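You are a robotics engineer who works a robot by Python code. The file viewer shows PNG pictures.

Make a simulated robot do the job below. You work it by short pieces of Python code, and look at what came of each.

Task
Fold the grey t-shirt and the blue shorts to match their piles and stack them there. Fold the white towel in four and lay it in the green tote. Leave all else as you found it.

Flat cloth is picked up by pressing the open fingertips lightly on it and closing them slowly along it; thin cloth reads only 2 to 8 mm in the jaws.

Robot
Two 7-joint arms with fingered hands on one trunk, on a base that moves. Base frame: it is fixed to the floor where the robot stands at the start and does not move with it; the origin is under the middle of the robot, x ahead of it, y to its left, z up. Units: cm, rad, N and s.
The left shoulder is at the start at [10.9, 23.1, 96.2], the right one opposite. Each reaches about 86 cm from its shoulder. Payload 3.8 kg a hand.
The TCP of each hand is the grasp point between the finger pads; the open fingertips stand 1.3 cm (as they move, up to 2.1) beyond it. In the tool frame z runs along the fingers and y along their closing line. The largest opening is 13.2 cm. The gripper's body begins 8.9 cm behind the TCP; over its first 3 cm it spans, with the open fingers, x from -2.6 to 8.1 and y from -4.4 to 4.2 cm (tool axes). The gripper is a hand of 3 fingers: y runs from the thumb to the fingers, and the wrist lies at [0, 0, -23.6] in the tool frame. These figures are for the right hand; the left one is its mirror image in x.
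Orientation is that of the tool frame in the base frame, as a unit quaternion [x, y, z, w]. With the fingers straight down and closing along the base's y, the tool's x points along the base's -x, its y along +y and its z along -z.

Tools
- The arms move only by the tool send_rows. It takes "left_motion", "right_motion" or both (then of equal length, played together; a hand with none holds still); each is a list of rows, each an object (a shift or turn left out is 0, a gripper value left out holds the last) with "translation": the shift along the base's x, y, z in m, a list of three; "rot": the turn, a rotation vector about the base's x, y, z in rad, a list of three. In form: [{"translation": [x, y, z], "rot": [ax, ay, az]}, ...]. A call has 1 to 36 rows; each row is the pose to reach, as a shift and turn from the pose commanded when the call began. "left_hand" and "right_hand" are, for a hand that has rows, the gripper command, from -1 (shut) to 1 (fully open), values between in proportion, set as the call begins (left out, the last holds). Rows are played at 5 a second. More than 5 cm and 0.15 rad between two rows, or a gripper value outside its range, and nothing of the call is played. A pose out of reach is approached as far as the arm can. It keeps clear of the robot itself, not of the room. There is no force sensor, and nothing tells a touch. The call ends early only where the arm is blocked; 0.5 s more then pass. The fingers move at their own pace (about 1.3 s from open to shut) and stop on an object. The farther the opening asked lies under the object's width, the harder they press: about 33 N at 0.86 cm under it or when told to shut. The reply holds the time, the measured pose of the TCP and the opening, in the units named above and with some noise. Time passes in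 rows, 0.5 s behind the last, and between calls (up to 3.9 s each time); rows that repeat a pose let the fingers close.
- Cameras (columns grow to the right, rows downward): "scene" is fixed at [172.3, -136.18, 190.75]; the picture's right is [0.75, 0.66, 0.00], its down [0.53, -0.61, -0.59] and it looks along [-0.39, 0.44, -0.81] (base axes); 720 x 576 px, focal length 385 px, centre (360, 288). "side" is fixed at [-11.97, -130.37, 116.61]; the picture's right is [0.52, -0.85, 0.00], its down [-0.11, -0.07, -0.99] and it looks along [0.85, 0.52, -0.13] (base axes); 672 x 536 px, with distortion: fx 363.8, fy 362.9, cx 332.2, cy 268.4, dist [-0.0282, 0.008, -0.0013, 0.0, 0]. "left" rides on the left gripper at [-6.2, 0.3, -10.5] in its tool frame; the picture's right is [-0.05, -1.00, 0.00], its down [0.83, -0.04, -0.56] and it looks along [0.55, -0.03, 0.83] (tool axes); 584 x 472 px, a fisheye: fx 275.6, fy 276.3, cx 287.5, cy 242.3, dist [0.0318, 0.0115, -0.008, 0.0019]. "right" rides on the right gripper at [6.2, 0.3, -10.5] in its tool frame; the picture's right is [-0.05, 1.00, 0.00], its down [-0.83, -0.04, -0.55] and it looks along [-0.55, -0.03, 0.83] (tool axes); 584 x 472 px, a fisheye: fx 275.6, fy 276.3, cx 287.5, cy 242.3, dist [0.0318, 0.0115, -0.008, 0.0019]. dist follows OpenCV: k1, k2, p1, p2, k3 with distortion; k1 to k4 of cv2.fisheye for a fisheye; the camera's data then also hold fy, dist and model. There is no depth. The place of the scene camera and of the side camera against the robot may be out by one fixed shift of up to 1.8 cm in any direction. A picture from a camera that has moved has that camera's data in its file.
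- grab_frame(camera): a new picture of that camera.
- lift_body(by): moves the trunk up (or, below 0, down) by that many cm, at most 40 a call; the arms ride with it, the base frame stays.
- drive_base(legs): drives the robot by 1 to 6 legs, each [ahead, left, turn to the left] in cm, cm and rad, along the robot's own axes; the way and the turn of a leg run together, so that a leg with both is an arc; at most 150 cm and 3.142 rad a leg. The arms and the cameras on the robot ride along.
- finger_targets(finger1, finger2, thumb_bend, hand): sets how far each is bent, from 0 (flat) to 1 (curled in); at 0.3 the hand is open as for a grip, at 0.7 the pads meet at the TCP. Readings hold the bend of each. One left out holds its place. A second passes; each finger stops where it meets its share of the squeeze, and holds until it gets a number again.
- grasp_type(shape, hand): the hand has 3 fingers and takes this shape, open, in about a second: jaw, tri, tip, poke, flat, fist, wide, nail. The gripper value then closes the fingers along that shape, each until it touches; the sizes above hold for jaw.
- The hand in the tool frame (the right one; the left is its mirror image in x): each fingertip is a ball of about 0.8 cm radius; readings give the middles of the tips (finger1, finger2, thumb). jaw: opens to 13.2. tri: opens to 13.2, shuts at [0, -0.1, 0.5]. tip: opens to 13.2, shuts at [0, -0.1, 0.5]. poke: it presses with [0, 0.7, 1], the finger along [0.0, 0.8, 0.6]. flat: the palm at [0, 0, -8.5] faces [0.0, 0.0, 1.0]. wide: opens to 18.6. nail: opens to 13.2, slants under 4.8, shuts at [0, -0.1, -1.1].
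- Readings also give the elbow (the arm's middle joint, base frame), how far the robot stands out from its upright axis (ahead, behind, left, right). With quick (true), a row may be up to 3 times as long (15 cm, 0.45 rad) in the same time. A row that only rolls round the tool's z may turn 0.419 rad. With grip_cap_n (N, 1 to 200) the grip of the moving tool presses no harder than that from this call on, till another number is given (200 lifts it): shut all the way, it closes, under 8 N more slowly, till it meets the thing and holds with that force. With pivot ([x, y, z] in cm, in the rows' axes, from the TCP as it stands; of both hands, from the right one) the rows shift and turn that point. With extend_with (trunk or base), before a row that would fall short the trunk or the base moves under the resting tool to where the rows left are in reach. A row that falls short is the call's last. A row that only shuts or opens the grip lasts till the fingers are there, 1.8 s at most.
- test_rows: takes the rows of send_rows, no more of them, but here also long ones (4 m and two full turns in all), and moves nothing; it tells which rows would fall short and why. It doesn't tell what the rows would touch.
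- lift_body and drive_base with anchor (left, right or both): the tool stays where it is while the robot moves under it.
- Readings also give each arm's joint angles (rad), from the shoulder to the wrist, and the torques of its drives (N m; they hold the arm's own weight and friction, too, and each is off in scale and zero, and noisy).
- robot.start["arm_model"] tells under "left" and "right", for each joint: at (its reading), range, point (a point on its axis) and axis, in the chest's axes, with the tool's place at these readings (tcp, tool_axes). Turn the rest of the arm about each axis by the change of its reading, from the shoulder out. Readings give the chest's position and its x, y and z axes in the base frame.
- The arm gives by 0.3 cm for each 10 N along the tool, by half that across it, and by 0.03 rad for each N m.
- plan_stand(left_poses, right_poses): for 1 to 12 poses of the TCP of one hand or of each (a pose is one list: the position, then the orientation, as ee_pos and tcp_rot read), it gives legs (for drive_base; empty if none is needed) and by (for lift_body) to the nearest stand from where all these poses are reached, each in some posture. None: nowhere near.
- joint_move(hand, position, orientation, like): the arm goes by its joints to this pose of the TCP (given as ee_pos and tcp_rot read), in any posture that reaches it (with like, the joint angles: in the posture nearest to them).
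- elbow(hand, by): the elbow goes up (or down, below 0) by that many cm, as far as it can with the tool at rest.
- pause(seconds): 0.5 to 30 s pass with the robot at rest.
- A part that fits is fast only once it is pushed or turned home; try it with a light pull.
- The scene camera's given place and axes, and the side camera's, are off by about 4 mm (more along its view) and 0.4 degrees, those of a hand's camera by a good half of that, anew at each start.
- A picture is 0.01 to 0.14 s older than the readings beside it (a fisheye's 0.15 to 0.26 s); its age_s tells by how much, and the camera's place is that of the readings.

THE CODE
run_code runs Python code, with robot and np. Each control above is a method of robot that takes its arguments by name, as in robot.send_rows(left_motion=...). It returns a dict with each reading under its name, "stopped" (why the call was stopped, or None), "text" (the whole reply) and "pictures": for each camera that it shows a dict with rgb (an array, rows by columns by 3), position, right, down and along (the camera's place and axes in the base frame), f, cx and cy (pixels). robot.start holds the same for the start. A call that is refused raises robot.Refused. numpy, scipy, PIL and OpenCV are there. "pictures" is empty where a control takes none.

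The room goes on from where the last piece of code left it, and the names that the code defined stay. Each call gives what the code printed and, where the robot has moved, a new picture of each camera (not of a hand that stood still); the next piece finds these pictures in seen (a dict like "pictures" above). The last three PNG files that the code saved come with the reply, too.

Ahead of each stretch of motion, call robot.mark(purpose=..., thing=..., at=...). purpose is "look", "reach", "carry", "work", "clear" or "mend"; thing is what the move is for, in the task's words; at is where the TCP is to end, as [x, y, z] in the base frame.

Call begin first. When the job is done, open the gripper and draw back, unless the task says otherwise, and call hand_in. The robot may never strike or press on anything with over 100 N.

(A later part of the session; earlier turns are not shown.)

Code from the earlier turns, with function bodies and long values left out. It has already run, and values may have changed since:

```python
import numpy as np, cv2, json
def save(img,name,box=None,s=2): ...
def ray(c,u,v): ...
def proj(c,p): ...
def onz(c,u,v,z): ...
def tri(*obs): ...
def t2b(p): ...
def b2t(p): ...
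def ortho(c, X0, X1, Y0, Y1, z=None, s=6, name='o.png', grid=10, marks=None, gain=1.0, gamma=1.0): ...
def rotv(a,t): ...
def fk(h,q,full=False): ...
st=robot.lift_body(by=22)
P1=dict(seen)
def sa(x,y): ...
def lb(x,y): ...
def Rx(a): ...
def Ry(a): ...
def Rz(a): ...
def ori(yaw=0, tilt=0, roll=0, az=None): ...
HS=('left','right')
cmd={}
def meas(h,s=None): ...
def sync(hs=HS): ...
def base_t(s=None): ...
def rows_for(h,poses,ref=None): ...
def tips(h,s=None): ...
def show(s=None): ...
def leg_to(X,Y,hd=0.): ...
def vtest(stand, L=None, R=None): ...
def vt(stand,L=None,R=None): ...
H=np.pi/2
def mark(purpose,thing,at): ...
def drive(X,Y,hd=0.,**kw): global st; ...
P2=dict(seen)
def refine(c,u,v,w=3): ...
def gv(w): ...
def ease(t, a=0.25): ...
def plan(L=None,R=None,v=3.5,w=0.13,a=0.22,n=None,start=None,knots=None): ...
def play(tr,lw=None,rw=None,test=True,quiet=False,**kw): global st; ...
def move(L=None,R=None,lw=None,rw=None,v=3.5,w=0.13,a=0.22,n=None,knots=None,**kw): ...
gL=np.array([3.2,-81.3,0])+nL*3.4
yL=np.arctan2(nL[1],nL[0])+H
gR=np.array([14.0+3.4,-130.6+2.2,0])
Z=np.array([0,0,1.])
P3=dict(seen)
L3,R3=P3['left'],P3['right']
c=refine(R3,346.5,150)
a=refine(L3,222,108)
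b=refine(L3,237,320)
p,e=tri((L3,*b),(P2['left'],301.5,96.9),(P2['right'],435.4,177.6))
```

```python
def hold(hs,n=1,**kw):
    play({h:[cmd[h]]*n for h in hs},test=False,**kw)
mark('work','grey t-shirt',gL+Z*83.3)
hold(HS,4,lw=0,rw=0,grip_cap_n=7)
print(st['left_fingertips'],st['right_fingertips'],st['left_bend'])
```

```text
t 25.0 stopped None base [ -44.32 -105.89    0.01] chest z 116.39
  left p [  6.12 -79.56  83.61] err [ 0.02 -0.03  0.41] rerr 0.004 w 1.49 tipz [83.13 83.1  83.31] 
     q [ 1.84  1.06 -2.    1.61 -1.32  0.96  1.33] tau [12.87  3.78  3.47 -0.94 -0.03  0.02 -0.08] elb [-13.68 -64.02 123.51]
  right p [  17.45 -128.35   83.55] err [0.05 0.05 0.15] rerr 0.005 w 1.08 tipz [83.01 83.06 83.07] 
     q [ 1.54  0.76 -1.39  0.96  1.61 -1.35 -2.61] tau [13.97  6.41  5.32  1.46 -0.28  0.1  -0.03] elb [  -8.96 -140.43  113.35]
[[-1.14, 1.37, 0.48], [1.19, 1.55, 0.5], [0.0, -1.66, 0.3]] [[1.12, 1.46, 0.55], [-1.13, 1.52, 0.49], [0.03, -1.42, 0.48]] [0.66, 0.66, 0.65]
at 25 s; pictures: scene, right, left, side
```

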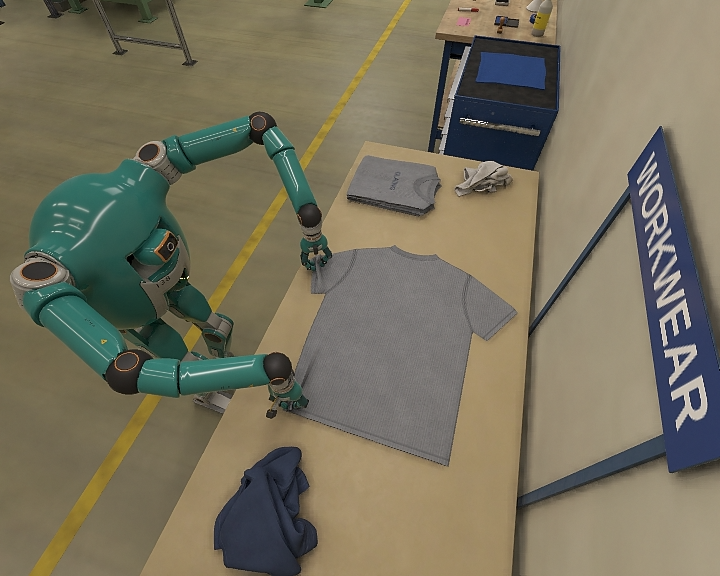

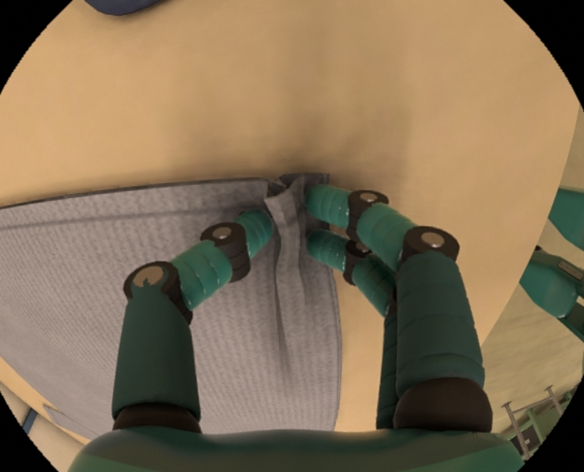

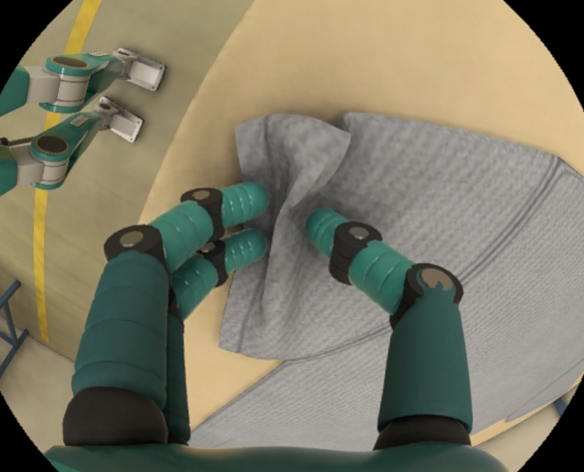

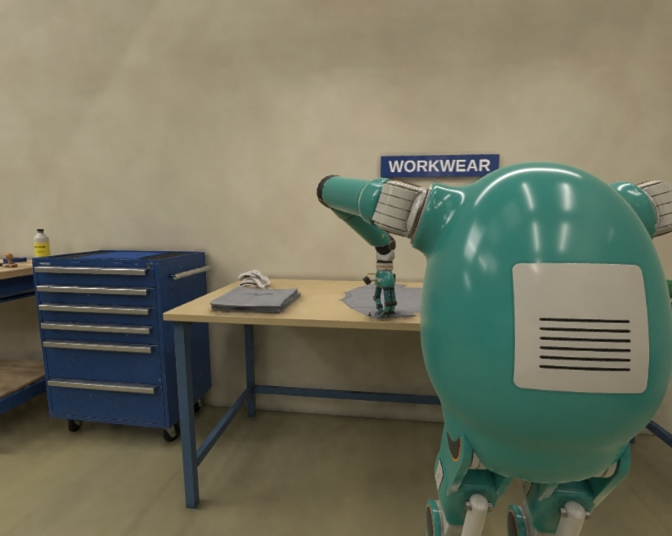

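```python
hold(HS,3,lw=0,rw=0,grip_cap_n=25)
print(st['left_fingertips'],st['right_fingertips'],st['left_bend'])
def snap(c): 
    r=robot.grab_frame(camera=c); return r['pictures'][c]
save(snap('right')['rgb'],'a.png',(150,120,420,300),4)
save(snap('left')['rgb'],'b.png',(150,90,420,370),3)
```

```text
t 27.2 stopped None base [ -44.32 -105.89    0.01] chest z 116.38
  left p [  6.13 -79.57  83.65] err [ 0.03 -0.04  0.45] rerr 0.005 w 0.0 tipz [83.19 83.19 83.25] 
     q [ 1.85  1.06 -2.    1.61 -1.32  0.96  1.33] tau [12.16  3.46  3.56 -1.63 -0.06  0.01 -0.13] elb [-13.68 -64.02 123.51]
  right p [  17.43 -128.33   83.56] err [0.03 0.07 0.16] rerr 0.002 w 0.0 tipz [83.05 83.09 83.12] 
     q [ 1.54  0.76 -1.39  0.96  1.6  -1.35 -2.61] tau [13.81  5.9   5.44  1.38 -0.14 -0.04  0.04] elb [  -9.06 -140.44  114.05]
[[-1.18, 0.37, 0.46], [1.13, 0.25, 0.46], [0.05, -0.93, 0.4]] [[1.14, 0.49, 0.51], [-1.13, 0.49, 0.47], [-0.01, -0.97, 0.44]] [0.71, 0.72, 0.7]
at 28 s; pictures: scene, right, left, side, a.png, b.png
```

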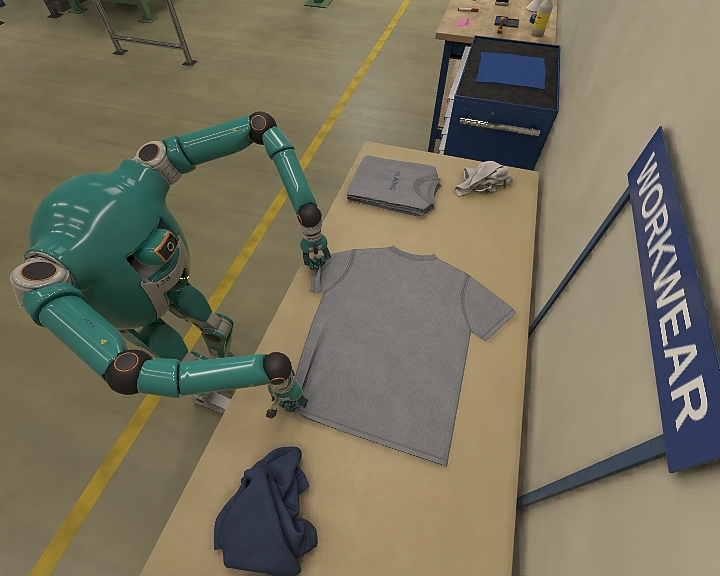

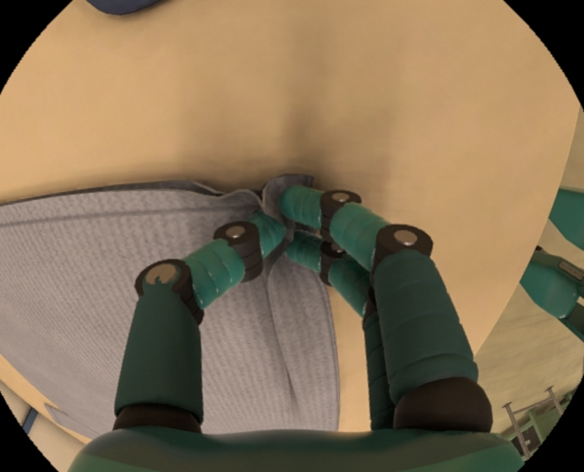

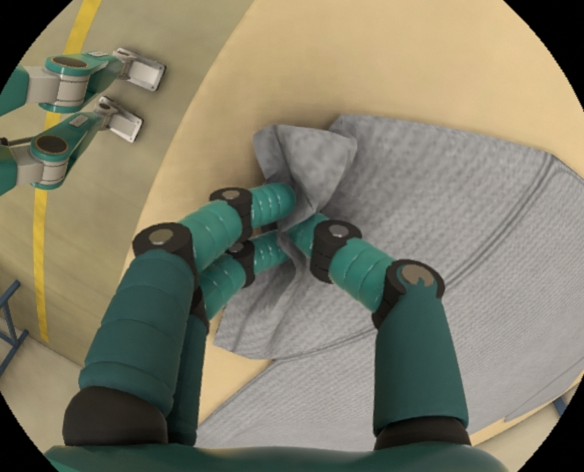

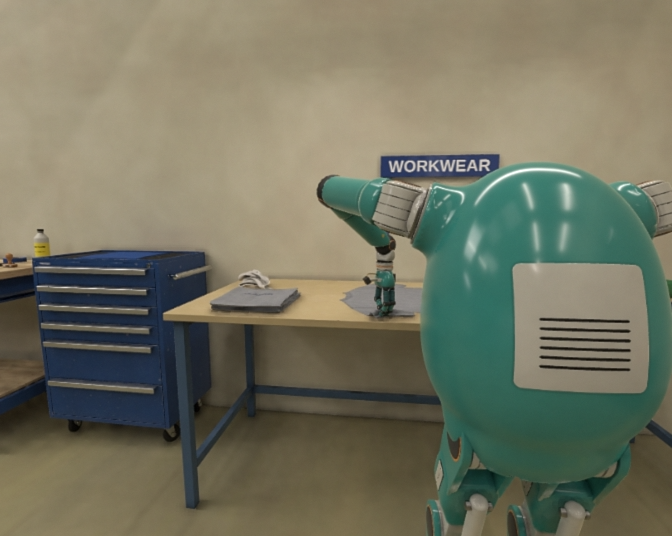

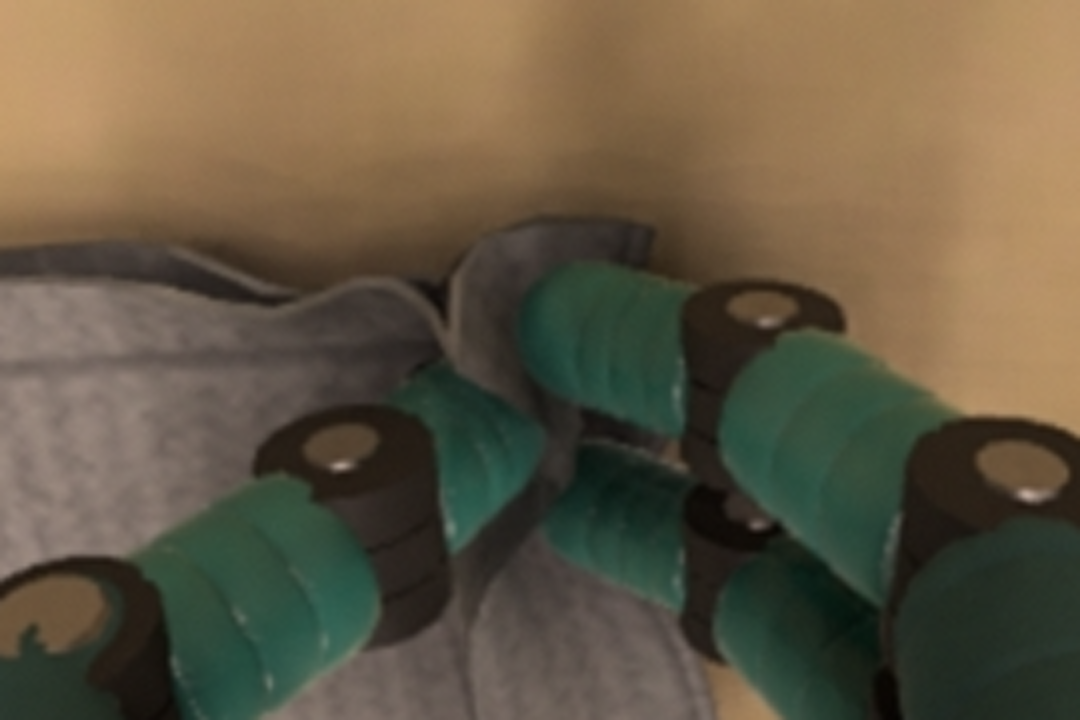

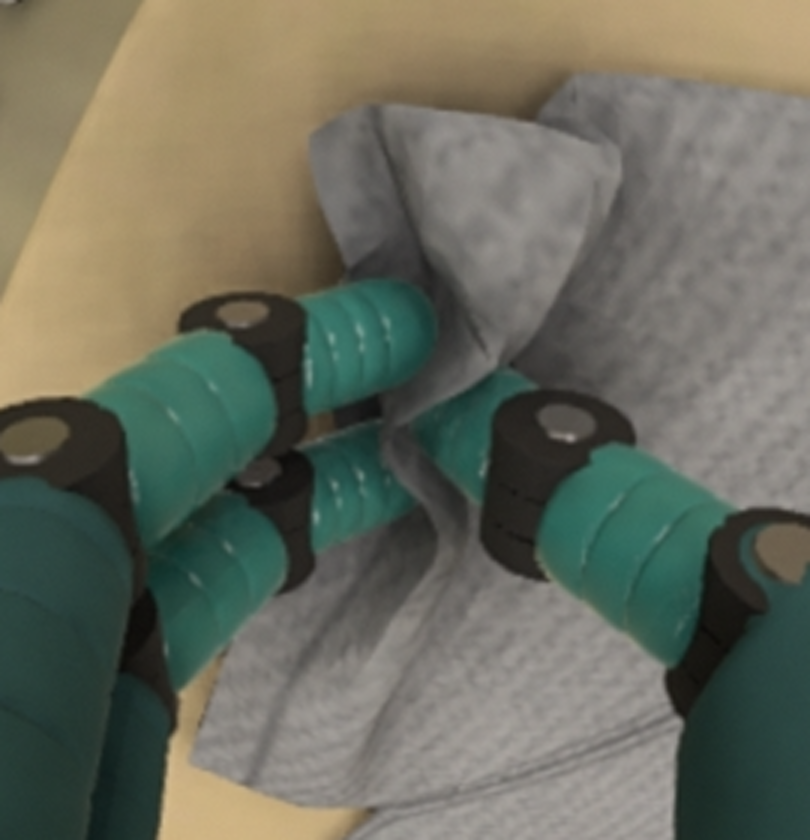

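```python
X=np.array([1.,0,0]);Y=np.array([0,1.,0])
mark('work','grey t-shirt',gL-X*21+Z*86.5)
move(L=[(gL-X*1.5+Z*85.3,ori(yL)),(gL-X*20.5+Z*86.5,ori(yL,-.08,az=0))],R=[(gR-X*1.5+Z*85.3,ori(H)),(gR-X*20.5+Z*86,ori(H))],v=2.0)
ortho(seen['scene'],-25,85,-150,-40,z=82.6,name='a.png',s=8)
```

```text
t 30.9 stopped None base [ -44.32 -105.89    0.01] chest z 116.3
  left p [-14.28 -79.36  86.53] err [0.12 0.17 0.03] rerr 0.001 w 0.0 tipz [86.15 86.04 86.07] 
     q [ 2.01  1.41 -2.16  2.38 -1.62  0.97  1.79] tau [ 9.45  1.18  4.5   0.39  0.07  0.15 -0.03] elb [-21.81 -57.03 127.54]
  right p [  -3.21 -128.23   86.08] err [-0.11  0.17  0.08] rerr 0.003 w 0.0 tipz [85.67 85.56 85.64] 
     q [ 1.49  1.25 -1.45  2.06  1.48 -1.28 -1.98] tau [10.92  5.18  7.27  1.24 -0.11 -0.16 -0.17] elb [ -16.9  -153.11  118.48]
at 31 s; pictures: scene, right, left, side, a.png
```

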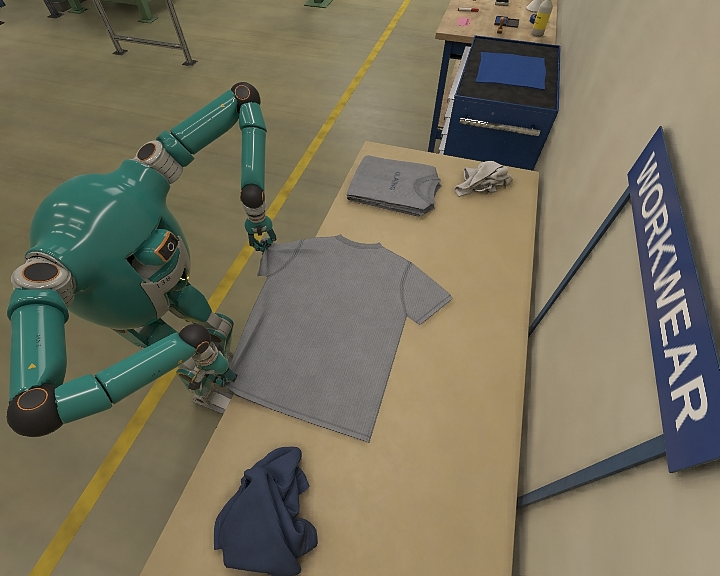

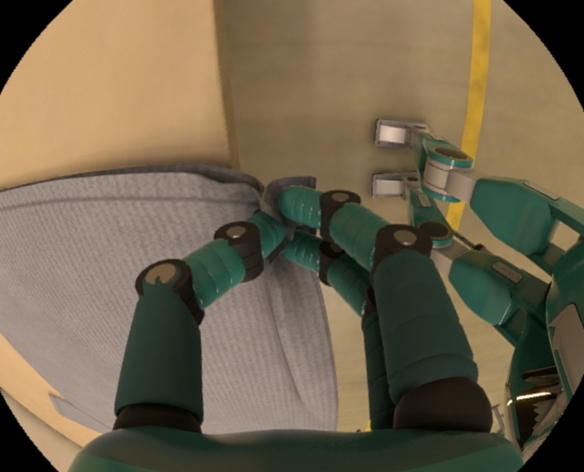

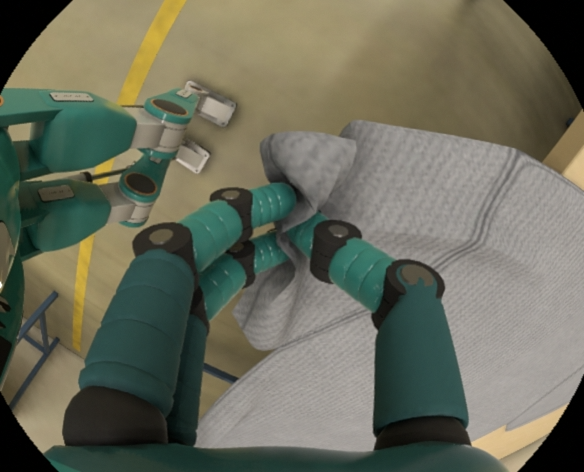

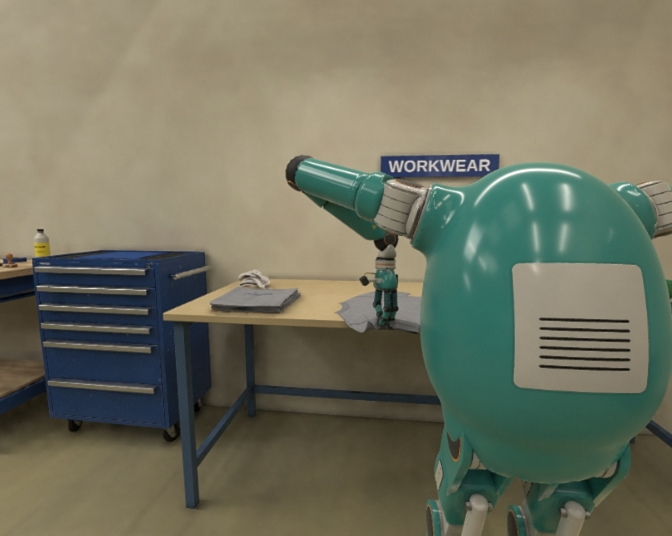

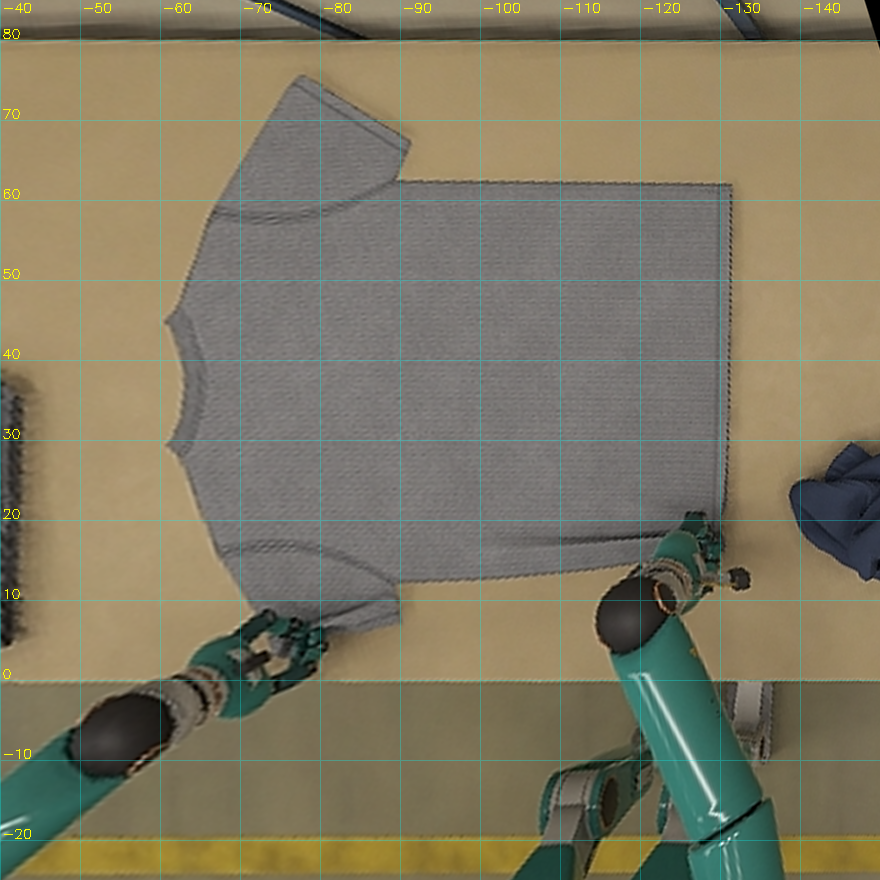

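```python
ortho(seen['scene'],-25,60,-150,-40,z=82.6,name='a.png',s=10,grid=5)
# pile size from the views so far
for nm,obs in dict(nearR=[(P2['left'],86.5,123.5),(P2['scene'],347,194.5),(P1['right'],541/3,200+346/3)],
                   nearL=[(P2['left'],13,140),(P2['scene'],365.5,155.5),(P1['right'],790/3,200+245/3)],
                   farL=[(P2['scene'],435.5,167),(P1['right'],955/3,200+455/3)],
                   farR=[(P2['scene'],423.5,209.5),(P1['right'],730/3,200+517/3)]).items():
    p,e=tri(*obs); print(nm,b2t(p),np.array(e))
ortho(P1['right'],-5,50,-55,0,z=85.8,name='b.png',s=12,grid=5)
ortho(P2['left'],-5,50,-55,0,z=85.8,name='c.png',s=12,grid=5)
```

```text
nearR [  5.2  -42.89  85.15] [0.88 0.74 0.35]
nearL [  4.36 -15.84  85.56] [0.53 0.66 0.15]
farL [ 35.86 -15.2   86.08] [0.59 0.59]
farR [ 36.53 -42.15  85.78] [0.27 0.27]
at 31 s; pictures: a.png, b.png, c.png
```

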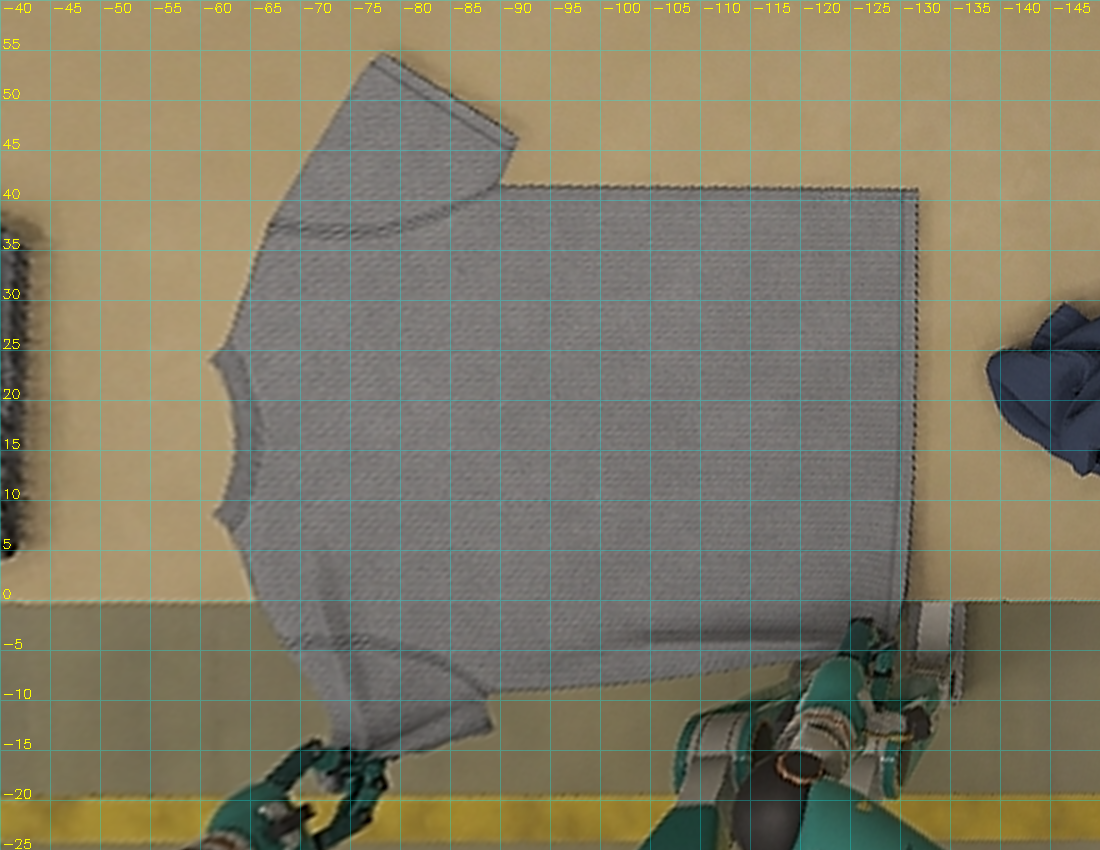

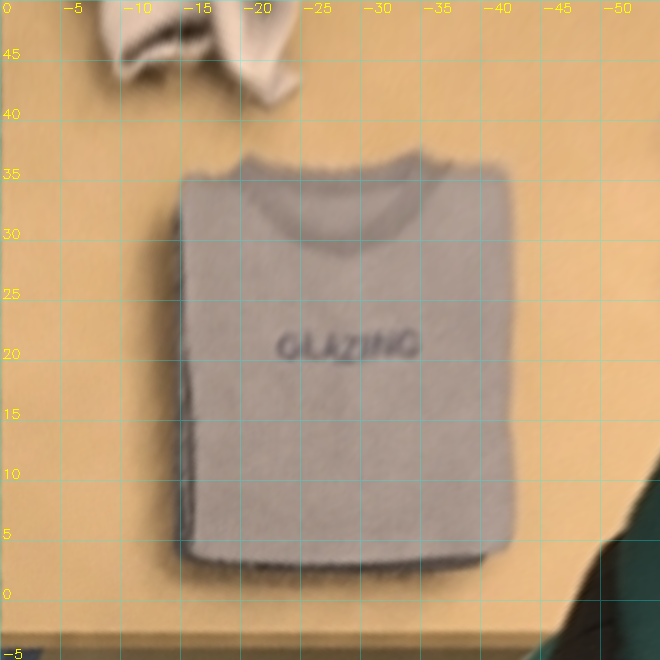

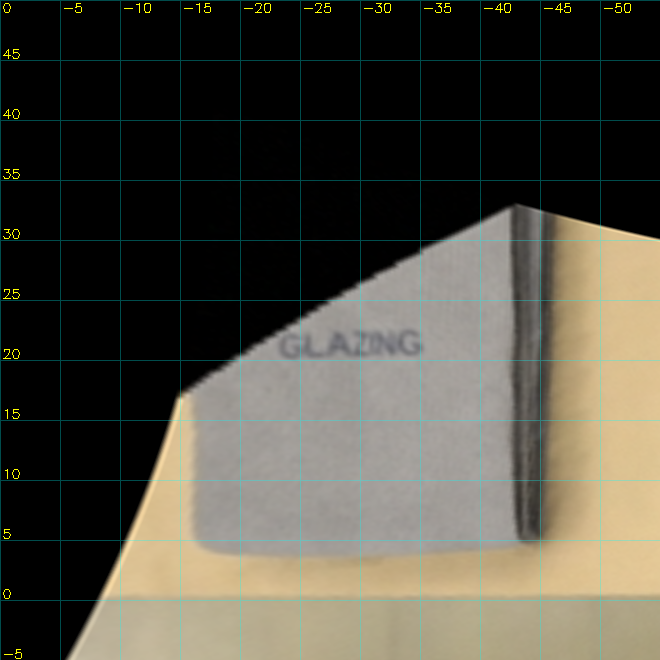

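```python
def pic(c): return st['pictures'][c] if c in st['pictures'] else snap(c)
def P_(x,y,z): return np.array([x,y,z],float)
mark('work','grey t-shirt',P_(19.3,-79.2,85.3))
move(L=[(P_(-8.5,-79.4,94.5),ori(1.85)),(P_(2.5,-79.3,99),ori(H)),(P_(13,-79.3,94.5),ori(1.29)),(P_(19.5,-79.3,85.6),ori(1.02,.08,az=0))],
     R=[(P_(-1.2,-128.4,88),ori(H,-.05,az=0)),(P_(2.8,-128.4,89.2),ori(H,-.15,az=0)),(P_(6.5,-128.4,88),ori(H,-.25,az=0)),(P_(8.2,-128.4,85.4),ori(H,-.35,az=0))],v=2.5)
ortho(pic('scene'),-15,60,-150,-40,z=82.8,name='a.png',s=10,grid=5)
```

```text
t 36.4 stopped None base [ -44.32 -105.89    0.01] chest z 116.55
  left p [ 19.48 -79.08  85.68] err [-0.02  0.22  0.08] rerr 0.006 w 0.0 tipz [85.25 85.15 85.35] 
     q [ 1.74  0.79 -1.83  0.93 -1.19  1.12 -0.14] tau [18.47  5.64  4.45 -2.21 -0.13 -0.13 -0.07] elb [ -9.55 -71.   119.09]
  right p [   8.27 -128.29   85.33] err [ 0.07  0.11 -0.07] rerr 0.000 w 0.0 tipz [85.09 84.96 84.58] 
     q [ 1.55  0.81 -1.43  1.06  1.82 -1.62 -2.58] tau [16.09  7.1   6.31  1.36 -0.19 -0.26 -0.01] elb [  -9.47 -141.76  114.75]
at 37 s; pictures: scene, right, left, side, a.png
```

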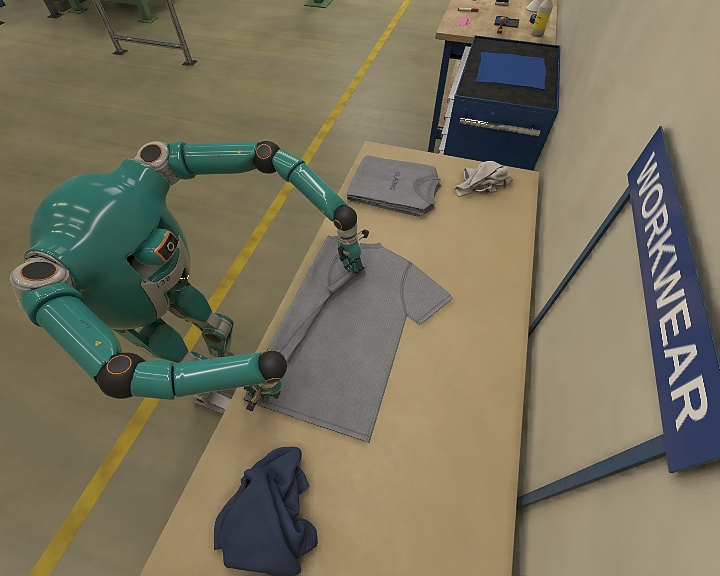

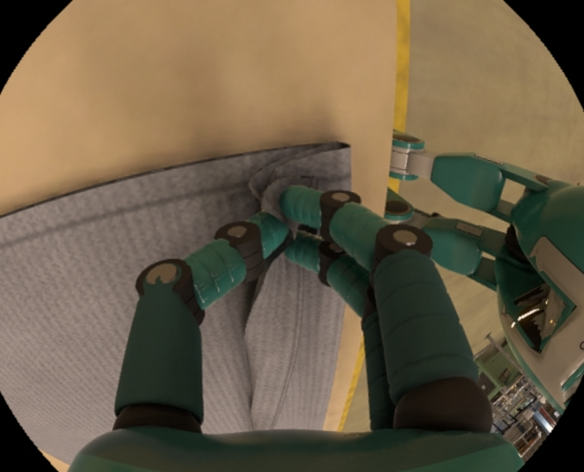

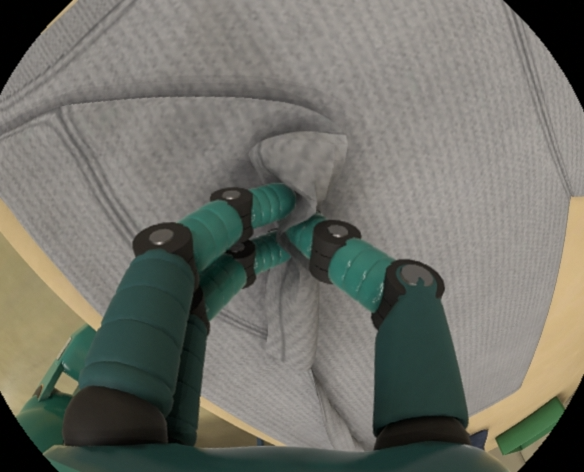

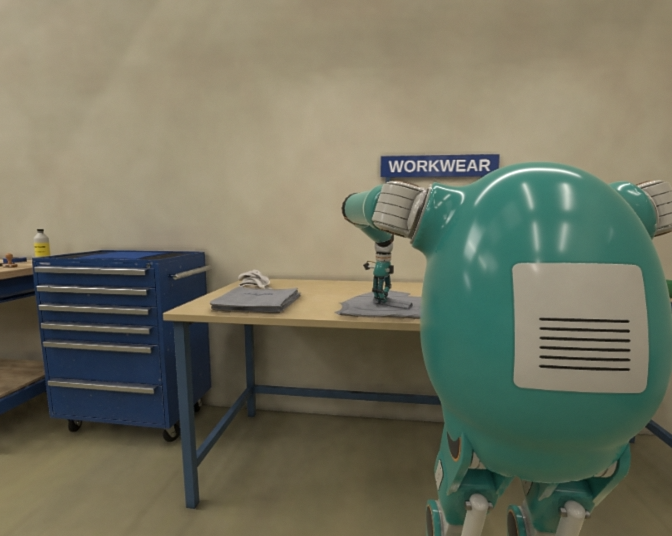

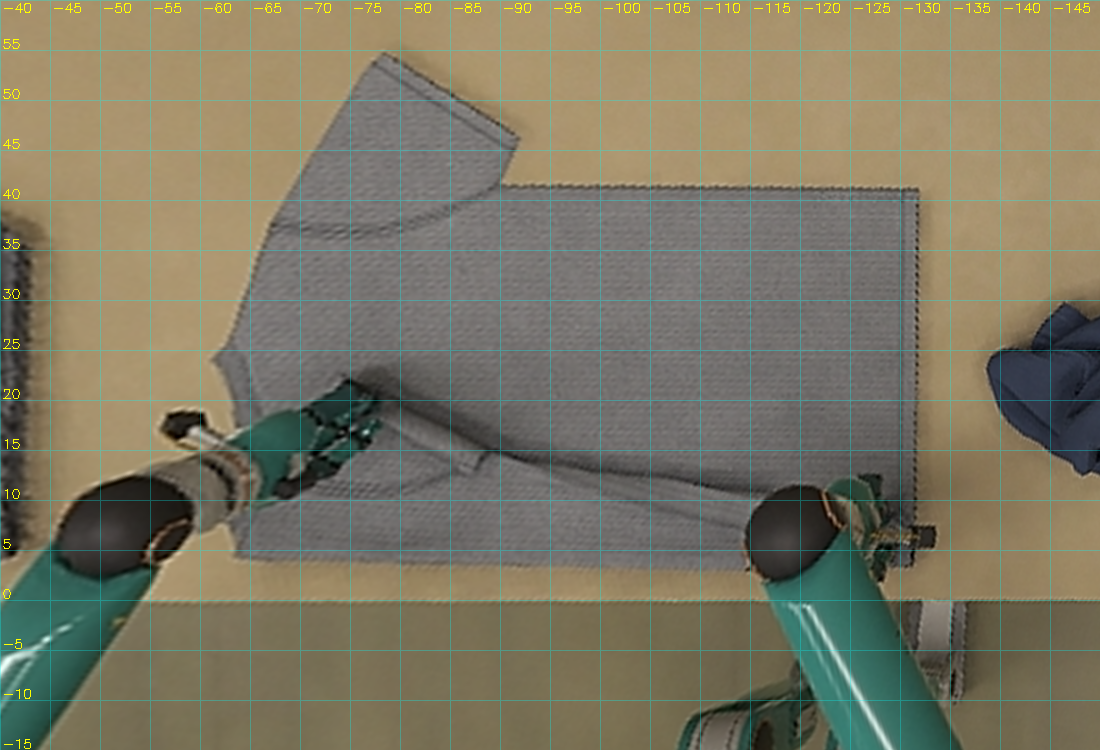

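```python
mark('clear','grey t-shirt',P_(20.5,-80,89))
dL=np.array([.854,-.521,0])
move(L=[(cmd['left'][0]+dL*1.0+Z*.3,cmd['left'][1]),(cmd['left'][0]+dL*1.5+Z*4,ori(1.02,.16,az=0))],R=[(cmd['right'][0]+X*1.2+Z*.3,cmd['right'][1]),(cmd['right'][0]+X*2+Z*4,ori(H,-.2,az=0))],lw=4,rw=4,n=6,knots=[1,1])
ortho(pic('scene'),-15,60,-150,-40,z=82.8,name='a.png',s=10,grid=5)
```

```text
t 38.7 stopped None base [ -44.32 -105.89    0.01] chest z 116.51
  left p [ 20.98 -80.06  89.73] err [0.2  0.02 0.13] rerr 0.005 w 4.18 tipz [88.88 88.75 89.77] 
     q [ 1.82  0.84 -1.83  1.01 -1.23  1.1  -0.08] tau [18.68  4.86  5.09 -2.89 -0.03 -0.03 -0.15] elb [ -9.9  -70.61 121.62]
  right p [  10.29 -128.21   89.31] err [ 0.09  0.19 -0.09] rerr 0.002 w 4.04 tipz [89.36 89.36 88.32] 
     q [ 1.62  0.9  -1.42  1.2   1.78 -1.55 -2.51] tau [15.64  6.29  7.19  1.02 -0.05 -0.08  0.02] elb [ -10.26 -143.5   117.62]
at 39 s; pictures: scene, right, left, side, a.png
```

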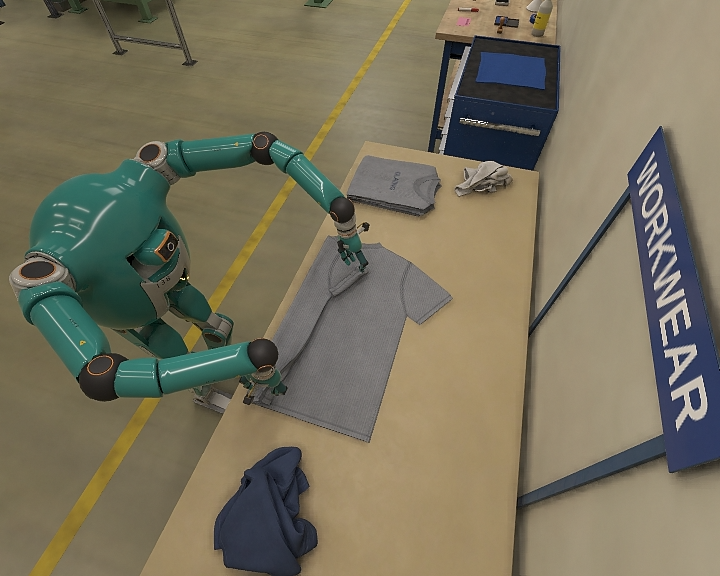

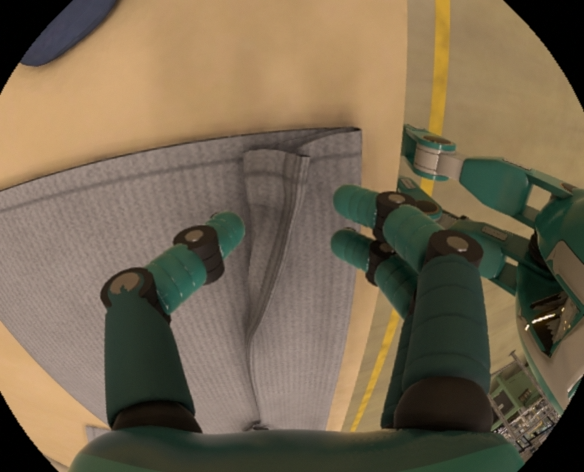

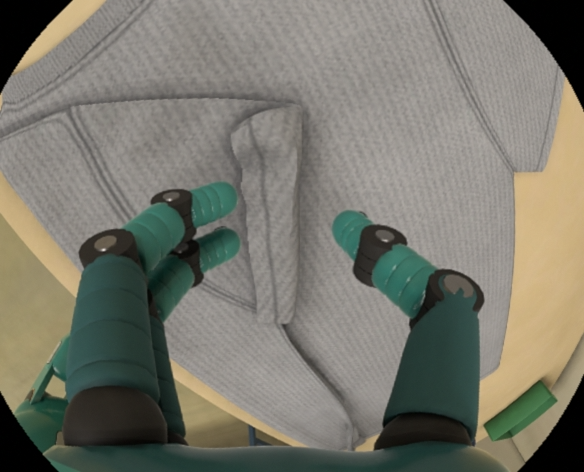

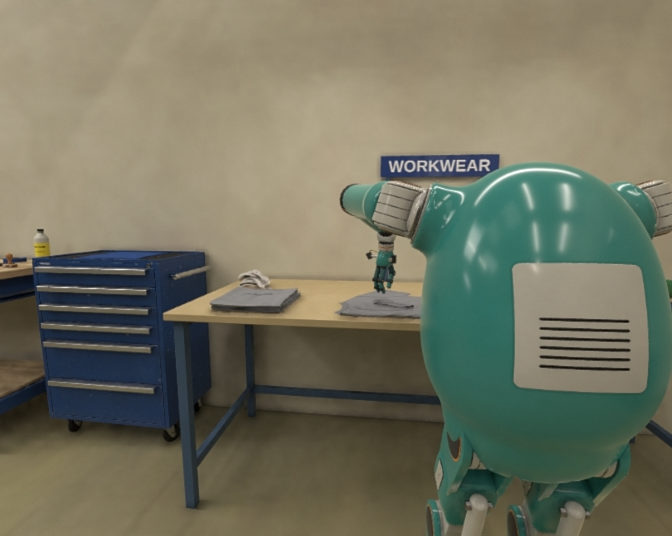

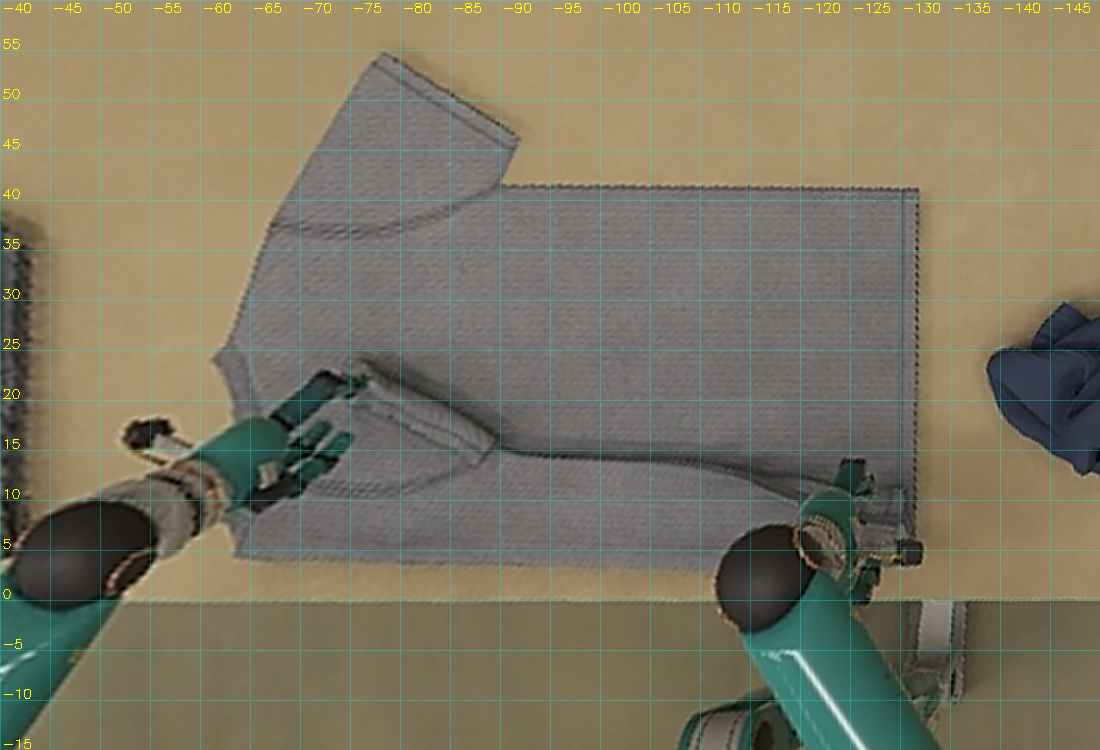

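```python
Lc,Rc=seen['left'],seen['right']
Lp,Rp=None,None
for z in (83,83.5,84):
    print(z,'L',[b2t(onz(Lc,*uv,z))[:2] for uv in [(231,131),(246,230),(258,320),(302,108),(296,230),(294,322)]])
    print(z,'R',[b2t(onz(Rc,*uv,z))[:2] for uv in [(310,157),(290,245),(250,345),(245,151),(246,245),(361,128)]])
print(b2t(tri((Lc,258,321),(seen['scene'],332.5,296))[0]))
save(Lc['rgb'],'a.png',(150,80,420,370),3)
save(Rc['rgb'],'b.png',(150,100,420,400),3)
save(seen['scene']['rgb'],'c.png',(240,230,400,420),5)
```

```text
83 L [array([ 20.37, -75.65]), array([ 17.54, -81.93]), array([ 13.55, -89.87]), array([ 24.87, -76.62]), array([ 20.55, -83.89]), array([ 16.05, -92.04])]
83 R [array([   7.47, -129.44]), array([   9.1 , -122.94]), array([  13.67, -111.81]), array([  11.54, -130.29]), array([  12.31, -123.54]), array([   3.96, -131.18])]
83.5 L [array([ 20.42, -75.62]), array([ 17.67, -81.72]), array([ 13.8 , -89.43]), array([ 24.79, -76.56]), array([ 20.6 , -83.62]), array([ 16.22, -91.54])]
83.5 R [array([   7.61, -129.6 ]), array([   9.19, -123.29]), array([  13.62, -112.49]), array([  11.56, -130.42]), array([  12.3 , -123.87]), array([   4.2 , -131.28])]
84 L [array([ 20.47, -75.58]), array([ 17.8 , -81.51]), array([ 14.04, -89.  ]), array([ 24.71, -76.5 ]), array([ 20.64, -83.35]), array([ 16.4 , -91.04])]
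84 R [array([   7.75, -129.75]), array([   9.28, -123.63]), array([  13.57, -113.17]), array([  11.58, -130.54]), array([  12.3 , -124.19]), array([   4.45, -131.38])]
[ 14.71 -89.64  83.17]
at 39 s; pictures: a.png, b.png, c.png
```

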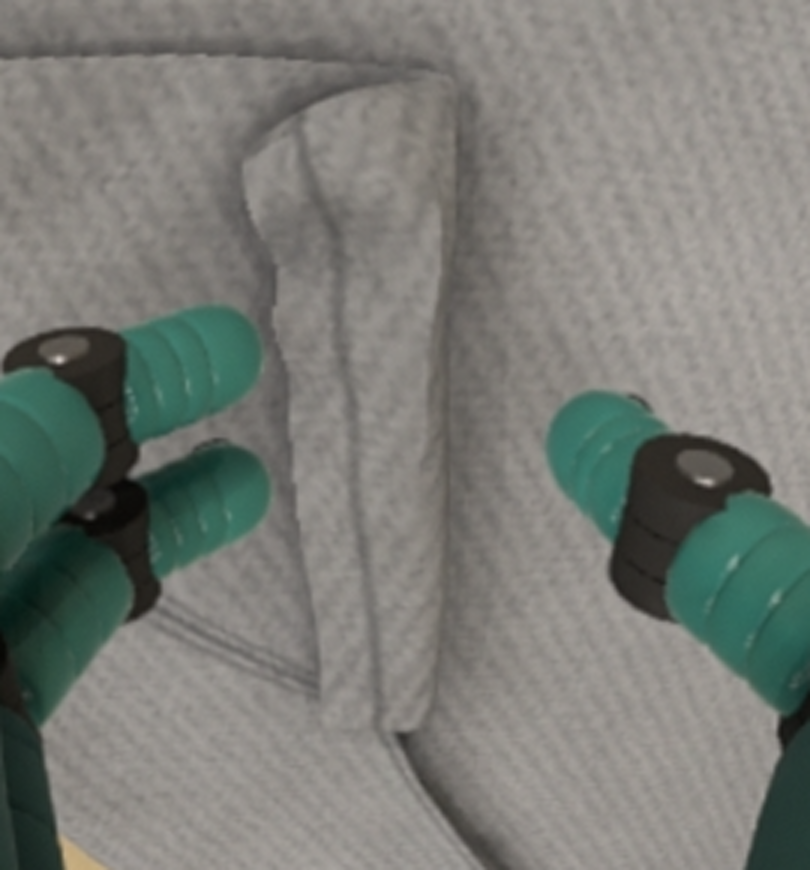

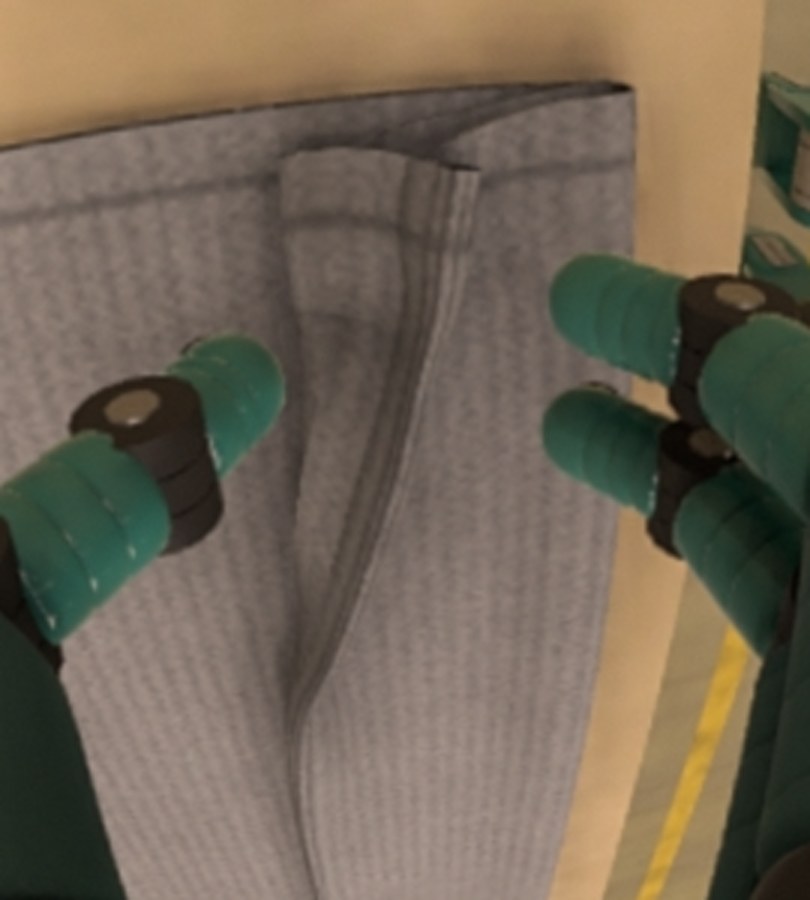

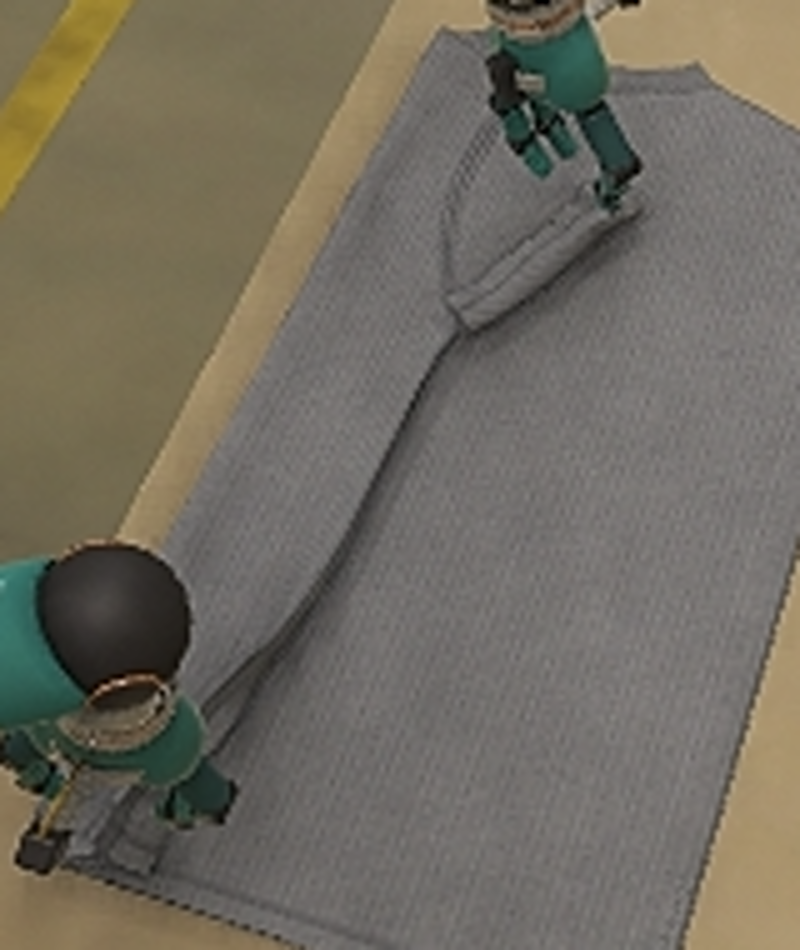

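```python
def at_f(p,Q,w=4): return (np.array(p,float)-Q@np.array([0,w/2+.85,.5]),Q)   # two fingers' middle at p
def at_t(p,Q,w=4): return (np.array(p,float)-Q@np.array([0,-w/2-.9,.43]),Q)  # thumb's middle at p
QL=ori(1.02,.3,az=-.55);QR=ori(H,.25,az=0)
sL=P_(17.1,-79.4,0);sR=P_(6.3,-127.3,0)
mark('work','grey t-shirt',sL+dL*11+Z*86)
move(L=[at_f(sL-dL*.3+Z*85,QL),at_f(sL+dL*.4+Z*83.85,QL),at_f(sL+dL*4+Z*84.2,QL),at_f(sL+dL*8+Z*84.0,QL),at_f(sL+dL*9.5+Z*88,ori(1.02,.35,az=-.55))],
     R=[at_f(sR-X*.3+Z*85,QR),at_f(sR+X*.4+Z*83.9,QR),at_f(sR+X*4+Z*84.2,QR),at_f(sR+X*8.5+Z*84.0,QR),at_f(sR+X*10+Z*88,QR)],v=1.5,knots=[3,1.5,2.5,2.5,2])
```

```text
t 42.2 stopped None base [ -44.32 -105.89    0.01] chest z 116.35
  left p [ 27.42 -85.57  89.47] err [0.07 0.09 0.02] rerr 0.007 w 4.18 tipz [87.97 88.08 90.11] 
     q [ 1.74  0.65 -1.7   0.65 -1.1   1.01 -0.29] tau [20.33  6.27  3.55 -2.32 -0.04 -0.26 -0.05] elb [ -8.24 -75.02 117.42]
  right p [  19.03 -127.24   89.09] err [ 0.09  0.06 -0.1 ] rerr 0.004 w 4.04 tipz [87.89 87.91 89.4 ] 
     q [ 1.61  0.93 -1.41  1.31  1.46 -1.2  -2.36] tau [15.76  5.67  7.45  1.08 -0.39  0.18 -0.01] elb [ -10.75 -144.47  117.23]
at 42 s; pictures: scene, right, left, side
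```

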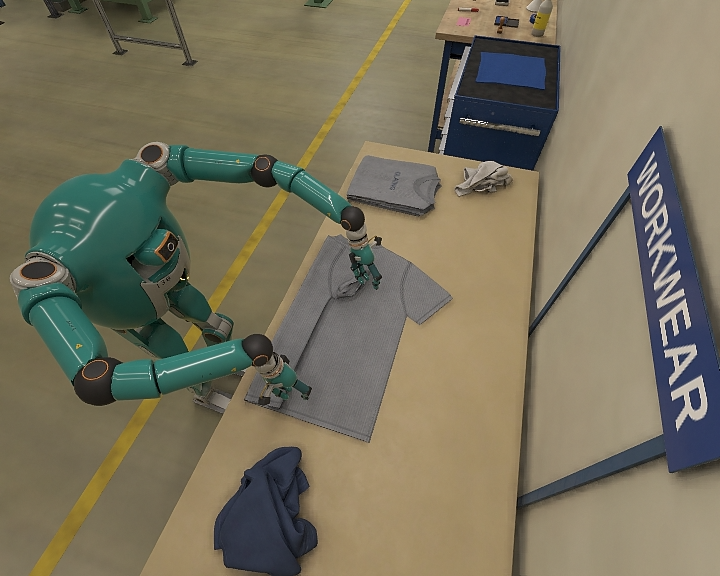

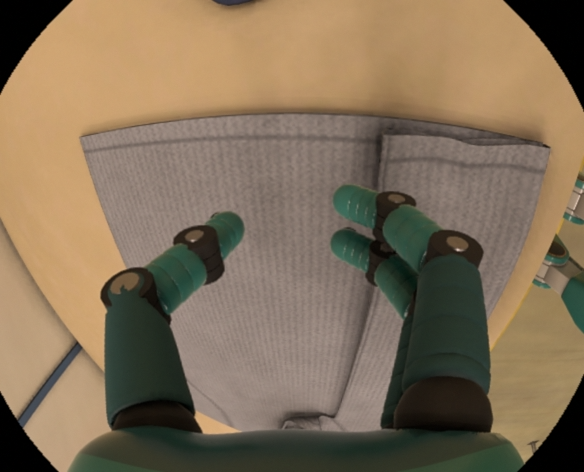

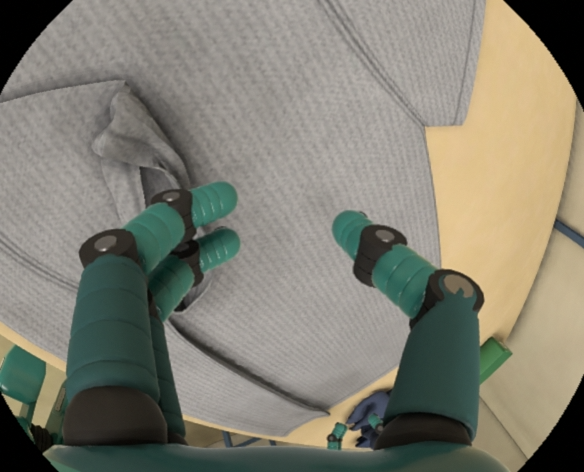

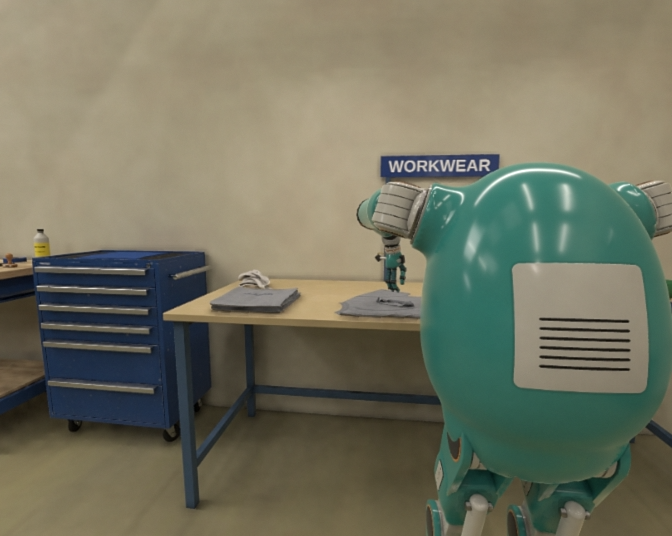

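```python
Lc=seen['left']
ortho(seen['scene'],0,40,-105,-60,z=83.3,name='a.png',s=20,grid=5)
ortho(Lc,0,40,-105,-60,z=83.3,name='b.png',s=20,grid=5)
save(seen['side']['rgb'],'c.png',(330,260,430,330),8)
```

```text
at 42 s; pictures: a.png, b.png, c.png
```

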